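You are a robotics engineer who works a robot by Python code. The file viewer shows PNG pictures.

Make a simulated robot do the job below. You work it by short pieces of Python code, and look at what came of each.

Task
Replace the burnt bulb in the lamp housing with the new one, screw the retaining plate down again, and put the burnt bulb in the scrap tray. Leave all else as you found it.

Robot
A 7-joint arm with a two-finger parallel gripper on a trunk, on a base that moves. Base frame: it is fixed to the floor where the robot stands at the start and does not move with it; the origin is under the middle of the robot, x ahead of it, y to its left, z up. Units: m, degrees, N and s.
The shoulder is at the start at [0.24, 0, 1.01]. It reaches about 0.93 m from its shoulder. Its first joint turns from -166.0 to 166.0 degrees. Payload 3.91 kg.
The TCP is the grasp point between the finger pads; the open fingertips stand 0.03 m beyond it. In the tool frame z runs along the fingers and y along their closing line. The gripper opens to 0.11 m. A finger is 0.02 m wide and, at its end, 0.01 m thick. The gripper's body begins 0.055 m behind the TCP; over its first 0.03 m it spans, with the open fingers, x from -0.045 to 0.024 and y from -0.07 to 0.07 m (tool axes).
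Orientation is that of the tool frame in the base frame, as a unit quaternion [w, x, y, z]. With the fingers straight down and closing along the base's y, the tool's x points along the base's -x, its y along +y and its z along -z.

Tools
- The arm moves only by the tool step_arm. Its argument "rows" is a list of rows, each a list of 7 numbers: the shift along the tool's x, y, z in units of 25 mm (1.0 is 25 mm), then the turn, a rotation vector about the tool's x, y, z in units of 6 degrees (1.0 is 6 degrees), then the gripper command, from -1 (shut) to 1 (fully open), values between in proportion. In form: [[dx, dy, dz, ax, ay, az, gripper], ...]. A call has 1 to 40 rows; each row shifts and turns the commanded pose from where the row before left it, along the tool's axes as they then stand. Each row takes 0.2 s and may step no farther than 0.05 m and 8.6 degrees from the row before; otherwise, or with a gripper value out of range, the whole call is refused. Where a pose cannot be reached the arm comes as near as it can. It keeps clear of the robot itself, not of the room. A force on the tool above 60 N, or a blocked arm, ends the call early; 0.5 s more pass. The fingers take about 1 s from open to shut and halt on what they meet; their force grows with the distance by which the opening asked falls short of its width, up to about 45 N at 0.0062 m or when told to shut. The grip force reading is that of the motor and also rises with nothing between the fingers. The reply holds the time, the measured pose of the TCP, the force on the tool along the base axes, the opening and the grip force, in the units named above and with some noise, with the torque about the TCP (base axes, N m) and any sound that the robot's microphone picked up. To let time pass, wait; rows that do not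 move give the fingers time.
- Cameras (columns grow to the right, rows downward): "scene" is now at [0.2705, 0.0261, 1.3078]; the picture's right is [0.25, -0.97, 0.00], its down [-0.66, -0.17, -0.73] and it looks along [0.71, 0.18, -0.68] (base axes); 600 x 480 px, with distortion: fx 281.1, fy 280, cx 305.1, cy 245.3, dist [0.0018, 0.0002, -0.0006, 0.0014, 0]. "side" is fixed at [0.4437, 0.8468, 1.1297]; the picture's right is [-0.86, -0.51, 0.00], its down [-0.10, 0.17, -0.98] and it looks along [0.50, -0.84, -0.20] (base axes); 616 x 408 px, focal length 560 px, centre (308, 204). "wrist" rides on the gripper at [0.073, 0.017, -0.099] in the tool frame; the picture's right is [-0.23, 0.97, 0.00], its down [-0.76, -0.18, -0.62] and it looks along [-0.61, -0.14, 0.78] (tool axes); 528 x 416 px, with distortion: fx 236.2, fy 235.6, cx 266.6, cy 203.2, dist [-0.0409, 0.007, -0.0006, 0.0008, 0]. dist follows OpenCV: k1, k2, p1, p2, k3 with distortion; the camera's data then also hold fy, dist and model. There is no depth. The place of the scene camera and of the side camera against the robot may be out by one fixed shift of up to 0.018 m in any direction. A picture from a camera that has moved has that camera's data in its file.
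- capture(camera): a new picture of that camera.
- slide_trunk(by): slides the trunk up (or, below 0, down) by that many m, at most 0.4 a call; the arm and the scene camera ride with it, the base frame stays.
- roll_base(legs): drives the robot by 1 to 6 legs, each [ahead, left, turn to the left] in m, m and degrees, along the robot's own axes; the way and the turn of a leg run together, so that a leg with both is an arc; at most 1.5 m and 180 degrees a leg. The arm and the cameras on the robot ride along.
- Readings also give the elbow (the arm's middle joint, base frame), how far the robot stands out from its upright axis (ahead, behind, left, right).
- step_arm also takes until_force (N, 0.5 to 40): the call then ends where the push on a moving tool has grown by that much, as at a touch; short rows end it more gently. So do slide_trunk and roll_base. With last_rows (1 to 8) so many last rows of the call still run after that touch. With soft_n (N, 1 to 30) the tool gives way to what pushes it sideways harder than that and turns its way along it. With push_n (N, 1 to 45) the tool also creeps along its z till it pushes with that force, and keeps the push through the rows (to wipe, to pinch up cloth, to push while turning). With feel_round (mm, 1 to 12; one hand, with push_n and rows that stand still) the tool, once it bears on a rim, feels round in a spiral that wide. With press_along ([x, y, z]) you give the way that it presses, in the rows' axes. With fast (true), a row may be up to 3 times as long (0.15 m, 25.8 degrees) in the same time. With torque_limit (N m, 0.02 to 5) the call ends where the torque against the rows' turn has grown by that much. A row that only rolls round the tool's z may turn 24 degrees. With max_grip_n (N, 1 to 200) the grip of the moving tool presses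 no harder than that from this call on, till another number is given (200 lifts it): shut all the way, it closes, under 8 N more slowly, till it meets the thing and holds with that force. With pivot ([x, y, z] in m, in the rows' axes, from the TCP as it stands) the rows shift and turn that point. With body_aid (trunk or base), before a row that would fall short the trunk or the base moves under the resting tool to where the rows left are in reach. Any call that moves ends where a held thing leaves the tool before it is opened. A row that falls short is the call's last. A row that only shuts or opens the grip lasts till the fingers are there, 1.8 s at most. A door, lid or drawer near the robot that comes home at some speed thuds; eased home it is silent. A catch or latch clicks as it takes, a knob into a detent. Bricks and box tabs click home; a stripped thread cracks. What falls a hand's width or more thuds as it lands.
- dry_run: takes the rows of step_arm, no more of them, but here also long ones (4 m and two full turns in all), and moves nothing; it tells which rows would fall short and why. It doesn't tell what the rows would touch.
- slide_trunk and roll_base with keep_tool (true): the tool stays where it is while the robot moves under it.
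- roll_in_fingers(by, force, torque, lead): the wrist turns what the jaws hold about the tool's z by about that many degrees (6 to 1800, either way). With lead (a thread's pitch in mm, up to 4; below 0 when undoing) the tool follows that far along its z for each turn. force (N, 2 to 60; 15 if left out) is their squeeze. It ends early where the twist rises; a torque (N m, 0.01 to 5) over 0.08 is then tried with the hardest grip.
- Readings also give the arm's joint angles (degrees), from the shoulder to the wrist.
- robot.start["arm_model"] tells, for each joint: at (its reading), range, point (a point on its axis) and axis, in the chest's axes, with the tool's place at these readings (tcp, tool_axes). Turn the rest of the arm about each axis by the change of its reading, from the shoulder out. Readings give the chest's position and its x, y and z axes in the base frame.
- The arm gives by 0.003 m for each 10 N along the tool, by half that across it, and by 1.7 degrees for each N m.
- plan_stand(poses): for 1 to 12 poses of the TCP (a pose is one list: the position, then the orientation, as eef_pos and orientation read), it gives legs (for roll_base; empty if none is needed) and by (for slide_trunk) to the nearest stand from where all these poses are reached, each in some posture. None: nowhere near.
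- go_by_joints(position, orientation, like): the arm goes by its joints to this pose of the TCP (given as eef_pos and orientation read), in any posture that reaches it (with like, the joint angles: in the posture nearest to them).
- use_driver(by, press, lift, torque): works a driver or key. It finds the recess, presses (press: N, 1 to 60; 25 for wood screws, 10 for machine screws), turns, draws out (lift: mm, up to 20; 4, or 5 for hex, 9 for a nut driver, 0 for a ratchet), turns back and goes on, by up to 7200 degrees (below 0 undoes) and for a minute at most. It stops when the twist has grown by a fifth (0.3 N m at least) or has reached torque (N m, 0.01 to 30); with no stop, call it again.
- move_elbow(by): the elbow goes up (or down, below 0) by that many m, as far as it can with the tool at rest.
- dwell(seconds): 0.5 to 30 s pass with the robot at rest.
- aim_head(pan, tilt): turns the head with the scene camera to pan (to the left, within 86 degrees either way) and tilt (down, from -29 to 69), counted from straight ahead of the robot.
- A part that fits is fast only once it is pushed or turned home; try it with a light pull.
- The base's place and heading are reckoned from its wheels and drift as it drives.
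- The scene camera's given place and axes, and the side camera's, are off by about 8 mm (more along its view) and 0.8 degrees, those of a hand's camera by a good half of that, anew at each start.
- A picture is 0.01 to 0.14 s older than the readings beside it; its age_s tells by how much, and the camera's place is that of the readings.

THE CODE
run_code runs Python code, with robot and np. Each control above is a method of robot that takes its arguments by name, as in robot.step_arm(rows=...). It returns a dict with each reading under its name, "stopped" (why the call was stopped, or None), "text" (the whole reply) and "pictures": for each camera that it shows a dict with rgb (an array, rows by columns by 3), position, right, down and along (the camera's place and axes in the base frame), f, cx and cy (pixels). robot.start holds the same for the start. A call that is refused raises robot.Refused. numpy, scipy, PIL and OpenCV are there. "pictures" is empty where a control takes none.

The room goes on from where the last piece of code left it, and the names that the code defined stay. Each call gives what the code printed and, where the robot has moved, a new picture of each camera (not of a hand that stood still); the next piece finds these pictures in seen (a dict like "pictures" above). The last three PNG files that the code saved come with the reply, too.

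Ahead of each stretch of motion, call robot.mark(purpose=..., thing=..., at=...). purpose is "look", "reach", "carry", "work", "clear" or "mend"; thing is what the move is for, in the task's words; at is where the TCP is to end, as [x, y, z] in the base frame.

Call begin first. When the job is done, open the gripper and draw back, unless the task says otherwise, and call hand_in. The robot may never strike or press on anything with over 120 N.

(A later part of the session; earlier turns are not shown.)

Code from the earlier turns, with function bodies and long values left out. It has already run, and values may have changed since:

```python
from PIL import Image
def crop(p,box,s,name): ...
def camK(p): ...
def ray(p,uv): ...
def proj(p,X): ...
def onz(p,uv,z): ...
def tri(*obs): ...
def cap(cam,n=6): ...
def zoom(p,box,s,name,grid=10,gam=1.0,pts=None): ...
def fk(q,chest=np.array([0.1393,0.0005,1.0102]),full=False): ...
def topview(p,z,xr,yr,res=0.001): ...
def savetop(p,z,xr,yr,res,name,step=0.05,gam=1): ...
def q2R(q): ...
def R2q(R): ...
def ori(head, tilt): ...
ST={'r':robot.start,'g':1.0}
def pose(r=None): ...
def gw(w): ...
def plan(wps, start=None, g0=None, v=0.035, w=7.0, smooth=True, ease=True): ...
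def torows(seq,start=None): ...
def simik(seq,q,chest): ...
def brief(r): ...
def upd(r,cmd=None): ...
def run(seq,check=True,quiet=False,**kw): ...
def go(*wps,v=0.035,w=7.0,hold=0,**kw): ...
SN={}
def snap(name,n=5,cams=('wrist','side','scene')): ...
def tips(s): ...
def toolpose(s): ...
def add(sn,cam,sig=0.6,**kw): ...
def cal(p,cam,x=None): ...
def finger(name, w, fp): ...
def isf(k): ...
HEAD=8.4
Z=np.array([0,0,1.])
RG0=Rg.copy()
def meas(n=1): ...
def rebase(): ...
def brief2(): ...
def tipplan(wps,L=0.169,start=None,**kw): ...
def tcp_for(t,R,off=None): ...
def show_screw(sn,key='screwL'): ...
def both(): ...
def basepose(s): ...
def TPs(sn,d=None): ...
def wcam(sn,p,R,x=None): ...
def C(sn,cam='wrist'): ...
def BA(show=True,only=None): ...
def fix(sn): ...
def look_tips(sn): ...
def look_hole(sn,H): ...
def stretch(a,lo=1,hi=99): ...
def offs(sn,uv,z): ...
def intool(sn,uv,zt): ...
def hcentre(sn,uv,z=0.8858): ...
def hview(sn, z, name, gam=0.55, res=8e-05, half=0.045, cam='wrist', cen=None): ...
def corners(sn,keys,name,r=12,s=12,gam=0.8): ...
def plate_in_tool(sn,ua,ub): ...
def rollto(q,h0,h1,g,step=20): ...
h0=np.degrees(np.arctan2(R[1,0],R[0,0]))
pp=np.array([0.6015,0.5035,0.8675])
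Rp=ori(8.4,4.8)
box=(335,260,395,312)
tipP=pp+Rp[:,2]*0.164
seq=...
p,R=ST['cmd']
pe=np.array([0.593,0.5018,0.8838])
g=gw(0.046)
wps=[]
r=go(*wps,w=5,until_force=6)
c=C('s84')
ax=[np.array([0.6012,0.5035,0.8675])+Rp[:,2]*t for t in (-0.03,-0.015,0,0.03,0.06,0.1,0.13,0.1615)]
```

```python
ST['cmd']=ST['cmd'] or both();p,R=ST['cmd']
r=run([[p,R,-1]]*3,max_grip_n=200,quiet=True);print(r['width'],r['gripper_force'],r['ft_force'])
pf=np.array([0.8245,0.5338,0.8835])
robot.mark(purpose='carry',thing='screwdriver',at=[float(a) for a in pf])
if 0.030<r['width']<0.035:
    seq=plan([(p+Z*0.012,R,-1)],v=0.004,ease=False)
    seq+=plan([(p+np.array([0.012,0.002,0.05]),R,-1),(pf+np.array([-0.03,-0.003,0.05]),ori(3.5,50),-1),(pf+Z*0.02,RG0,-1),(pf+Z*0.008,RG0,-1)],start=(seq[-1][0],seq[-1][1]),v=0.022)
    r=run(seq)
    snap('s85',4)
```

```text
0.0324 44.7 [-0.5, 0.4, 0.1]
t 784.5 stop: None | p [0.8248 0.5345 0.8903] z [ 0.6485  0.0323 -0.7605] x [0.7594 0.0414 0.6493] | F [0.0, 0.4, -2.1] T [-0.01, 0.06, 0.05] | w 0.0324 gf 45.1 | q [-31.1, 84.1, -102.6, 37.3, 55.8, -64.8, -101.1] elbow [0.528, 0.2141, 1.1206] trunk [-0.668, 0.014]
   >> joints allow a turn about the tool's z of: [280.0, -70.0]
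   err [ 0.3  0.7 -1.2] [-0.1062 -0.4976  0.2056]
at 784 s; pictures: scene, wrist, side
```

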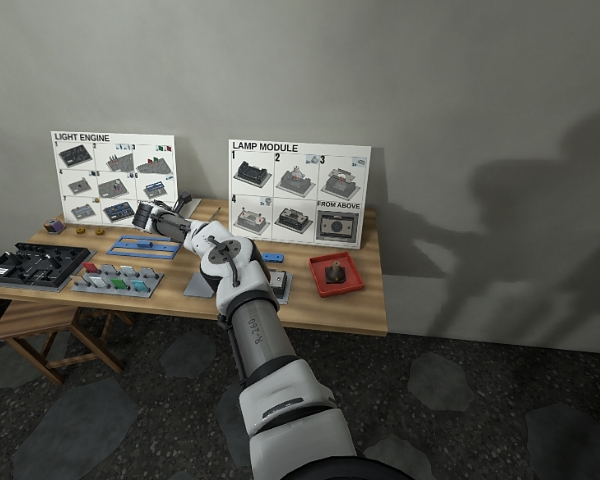

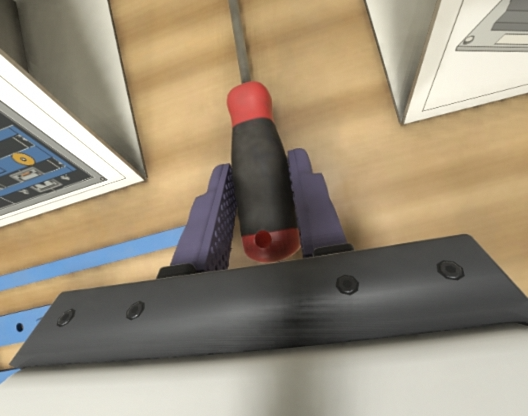

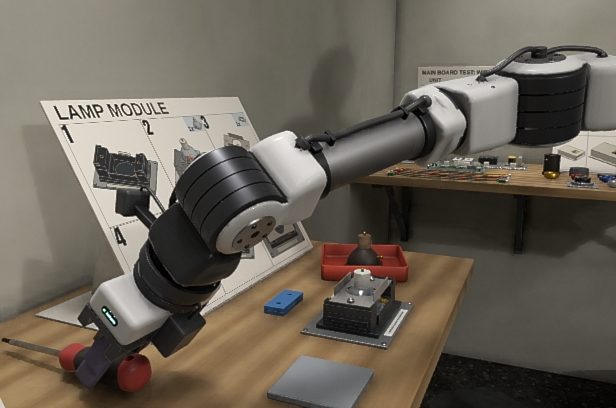

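```python
q=ST['cmd'][0]
r=run([[q-Z*0.002*i,RG0,-1] for i in range(1,8)],until_force=2.5)
snap('s86',4)
zoom(SN['s86']['side'],(0,300,200,408),6,'a.png',gam=0.8)
zoom(SN['s3']['side'],(0,300,200,408),6,'b.png',gam=0.8)
```

```text
t 786.5 stop: stopped in row 7: the force on the tool changed by as much as was asked; the commanded pose now lies on the row's line, as far along as the tool got | p [0.8249 0.5349 0.8829] z [ 0.6485  0.0323 -0.7605] x [0.7594 0.0414 0.6493] | F [-0.4, -0.5, 0.0] T [-0.03, 0.03, 0.0] | w 0.0324 gf 45.3 | q [-31.5, 83.3, -102.5, 36.3, 55.3, -64.2, -101.1] elbow [0.5274, 0.2162, 1.1152] trunk [-0.679, 0.003]
   >> joints allow a turn about the tool's z of: [290.0, -70.0]
   >> stopped in row 7: the force on the tool changed by as much as was asked; the commanded pose now lies on the row's line, as far along as the tool got
   err [0.4 1.1 5.4] [-0.1062 -0.4976  0.2056]
at 786 s; pictures: scene, wrist, side, a.png, b.png
```

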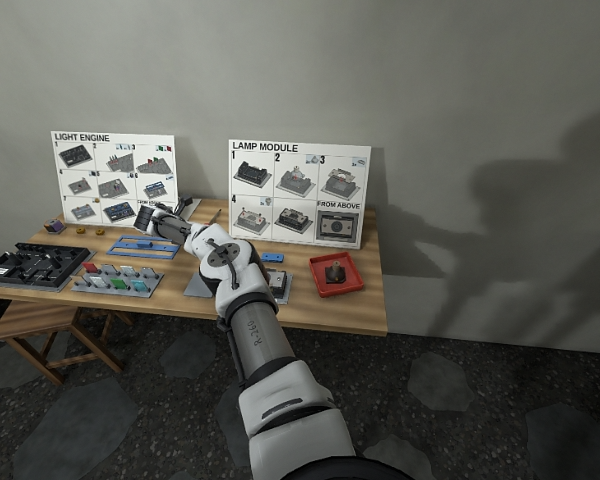

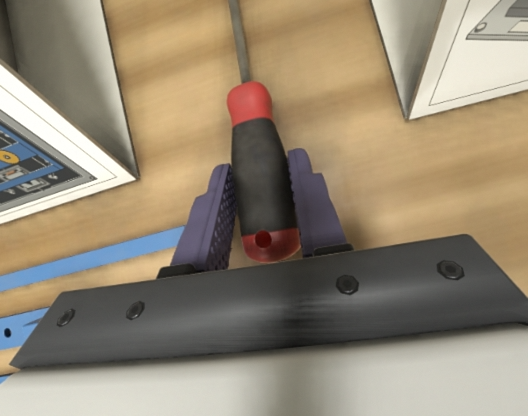

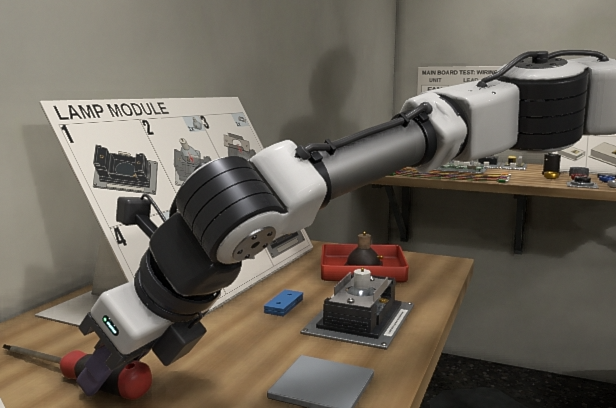

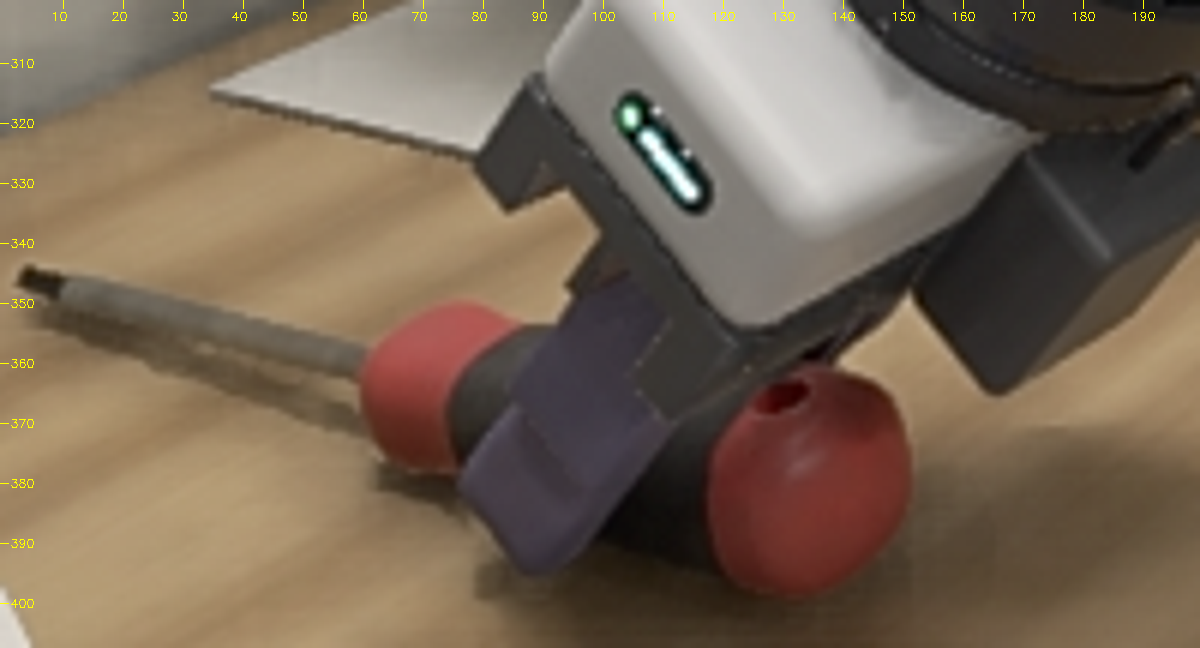

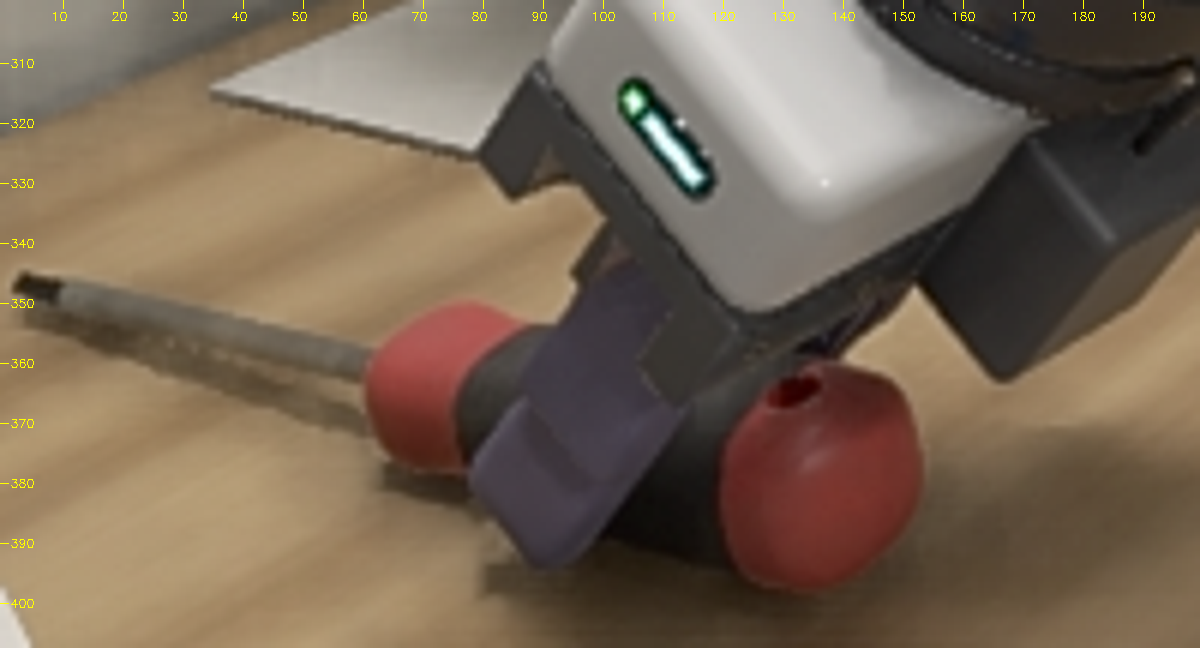

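```python
ST['cmd']=both();p,R=ST['cmd']
pe=np.array([0.60,0.43,1.09])
robot.mark(purpose='clear',thing='screwdriver',at=[float(a) for a in pe])
g=gw(0.058)
r=run([[p,R,g]]*2,quiet=True);print(r['width'])
r=go((p-R[:,2]*0.03+Z*0.012,R,g),(p-R[:,2]*0.10+Z*0.03,ori(2.8,52),gw(0.08)),(pe,ori(0,68),1.0),v=0.028,hold=1)
snap('s87',8)
zoom(SN['s87']['scene'],(0,180,400,330),3,'a.png',gam=0.8,grid=0)
zoom(SN['s1']['scene'],(0,180,400,330),3,'b.png',gam=0.8,grid=0)
Image.fromarray(np.vstack([SN['s87']['side']['rgb'][200:],SN['s1']['side']['rgb'][200:]]).astype(np.uint8)).resize((1232,832),Image.BICUBIC).save('c.png')
```

```text
0.0585
t 790.8 stop: None | p [0.5988 0.4302 1.0884] z [ 0.377   0.0016 -0.9262] x [ 0.9262 -0.0023  0.377 ] | F [-0.3, 0.1, -0.2] T [-0.01, 0.02, -0.01] | w 0.1101 gf 0.1 | q [-6.9, 101.4, -82.1, 97.1, 80.7, -101.6, -77.8] elbow [0.5851, 0.0752, 1.2306] trunk [-0.671, 0.011]
   >> joints allow a turn about the tool's z of: [250.0, -90.0]
   err [-1.2  0.2 -1.6] [ 0.1344 -0.1477 -0.0907]
at 791 s; pictures: scene, wrist, side, a.png, b.png, c.png
```

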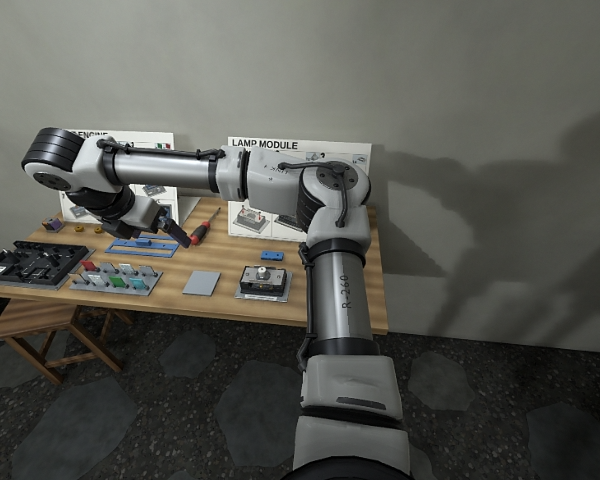

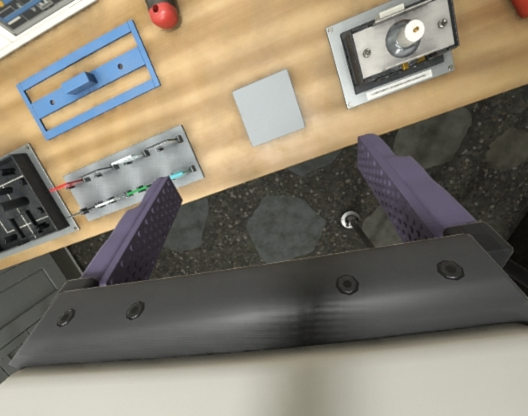

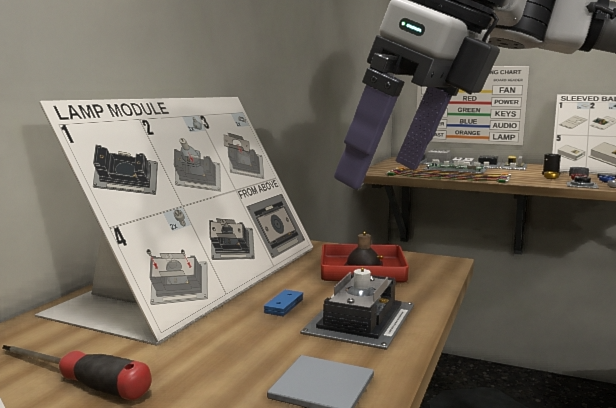

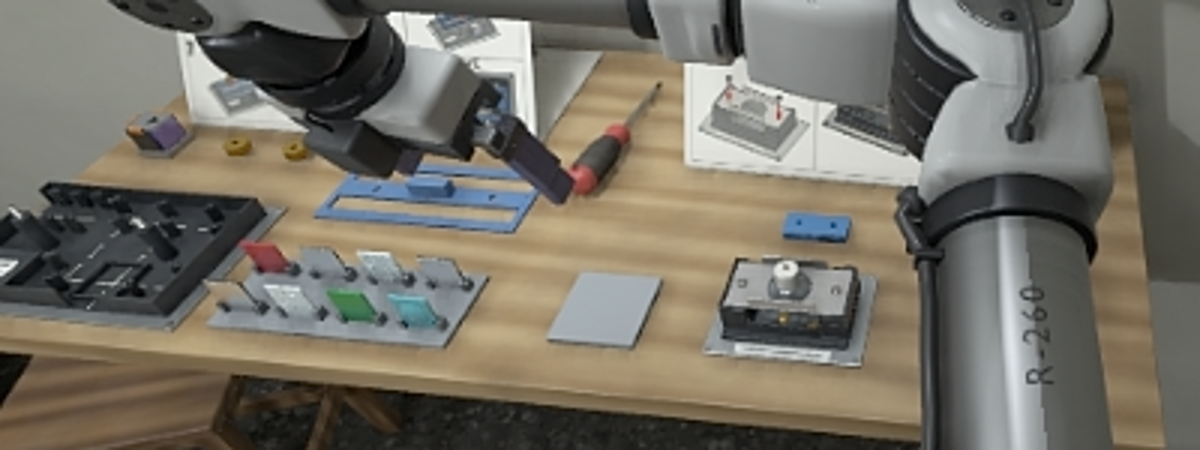

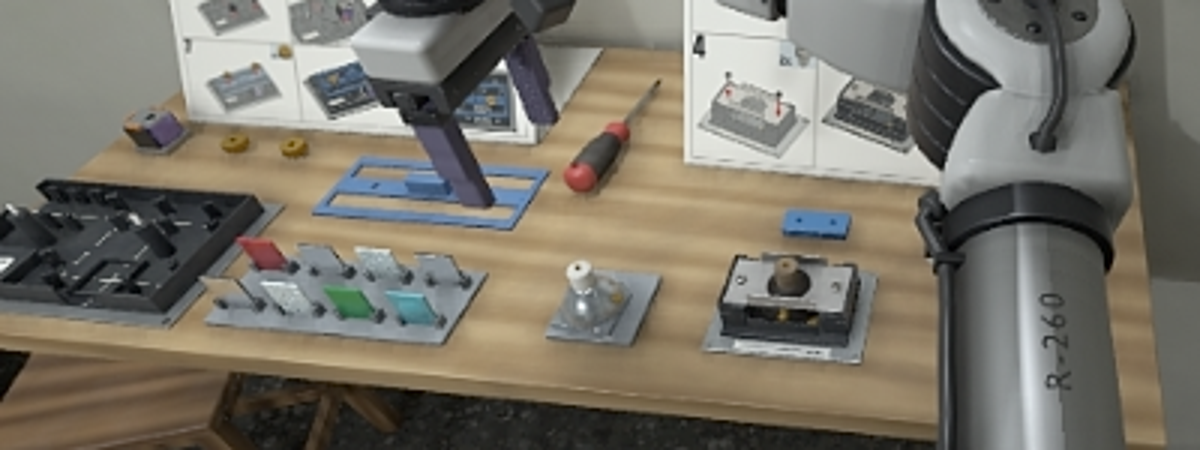

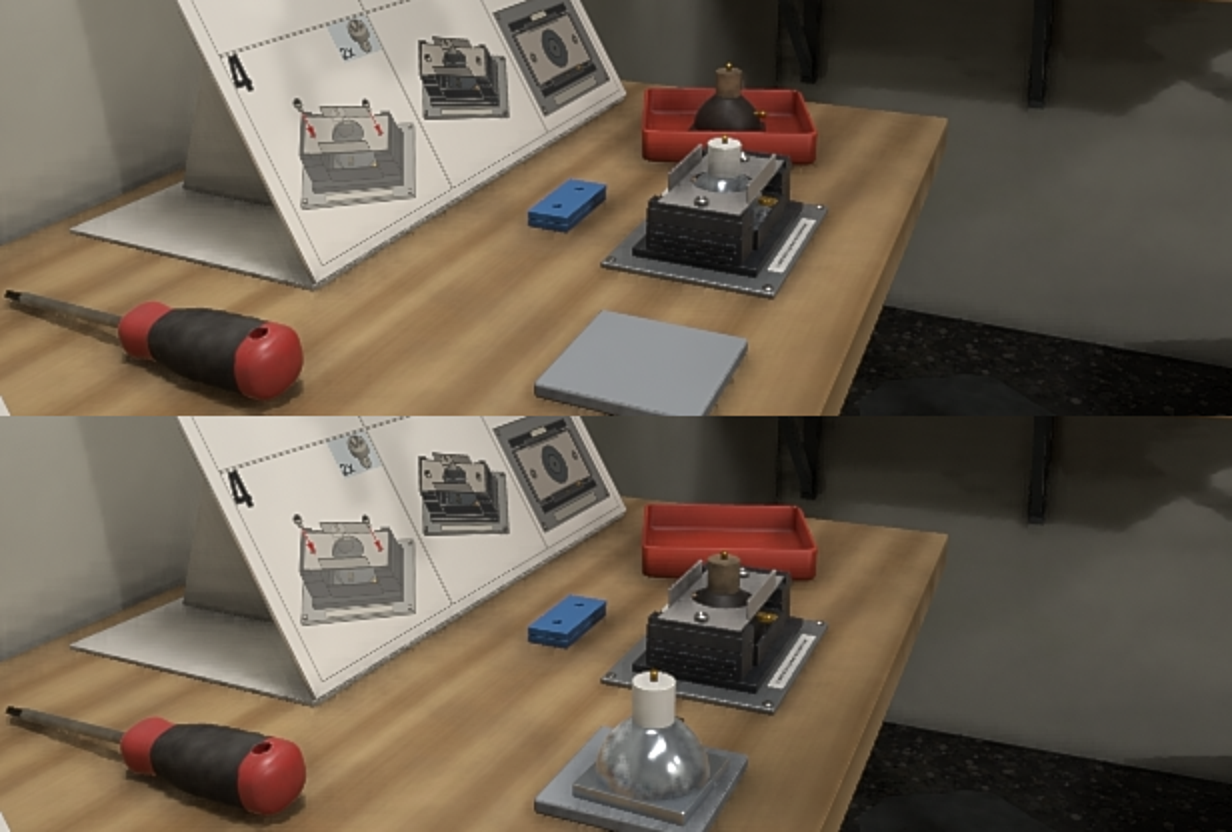

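Request:
hand_in()

```text
Handed in.
```

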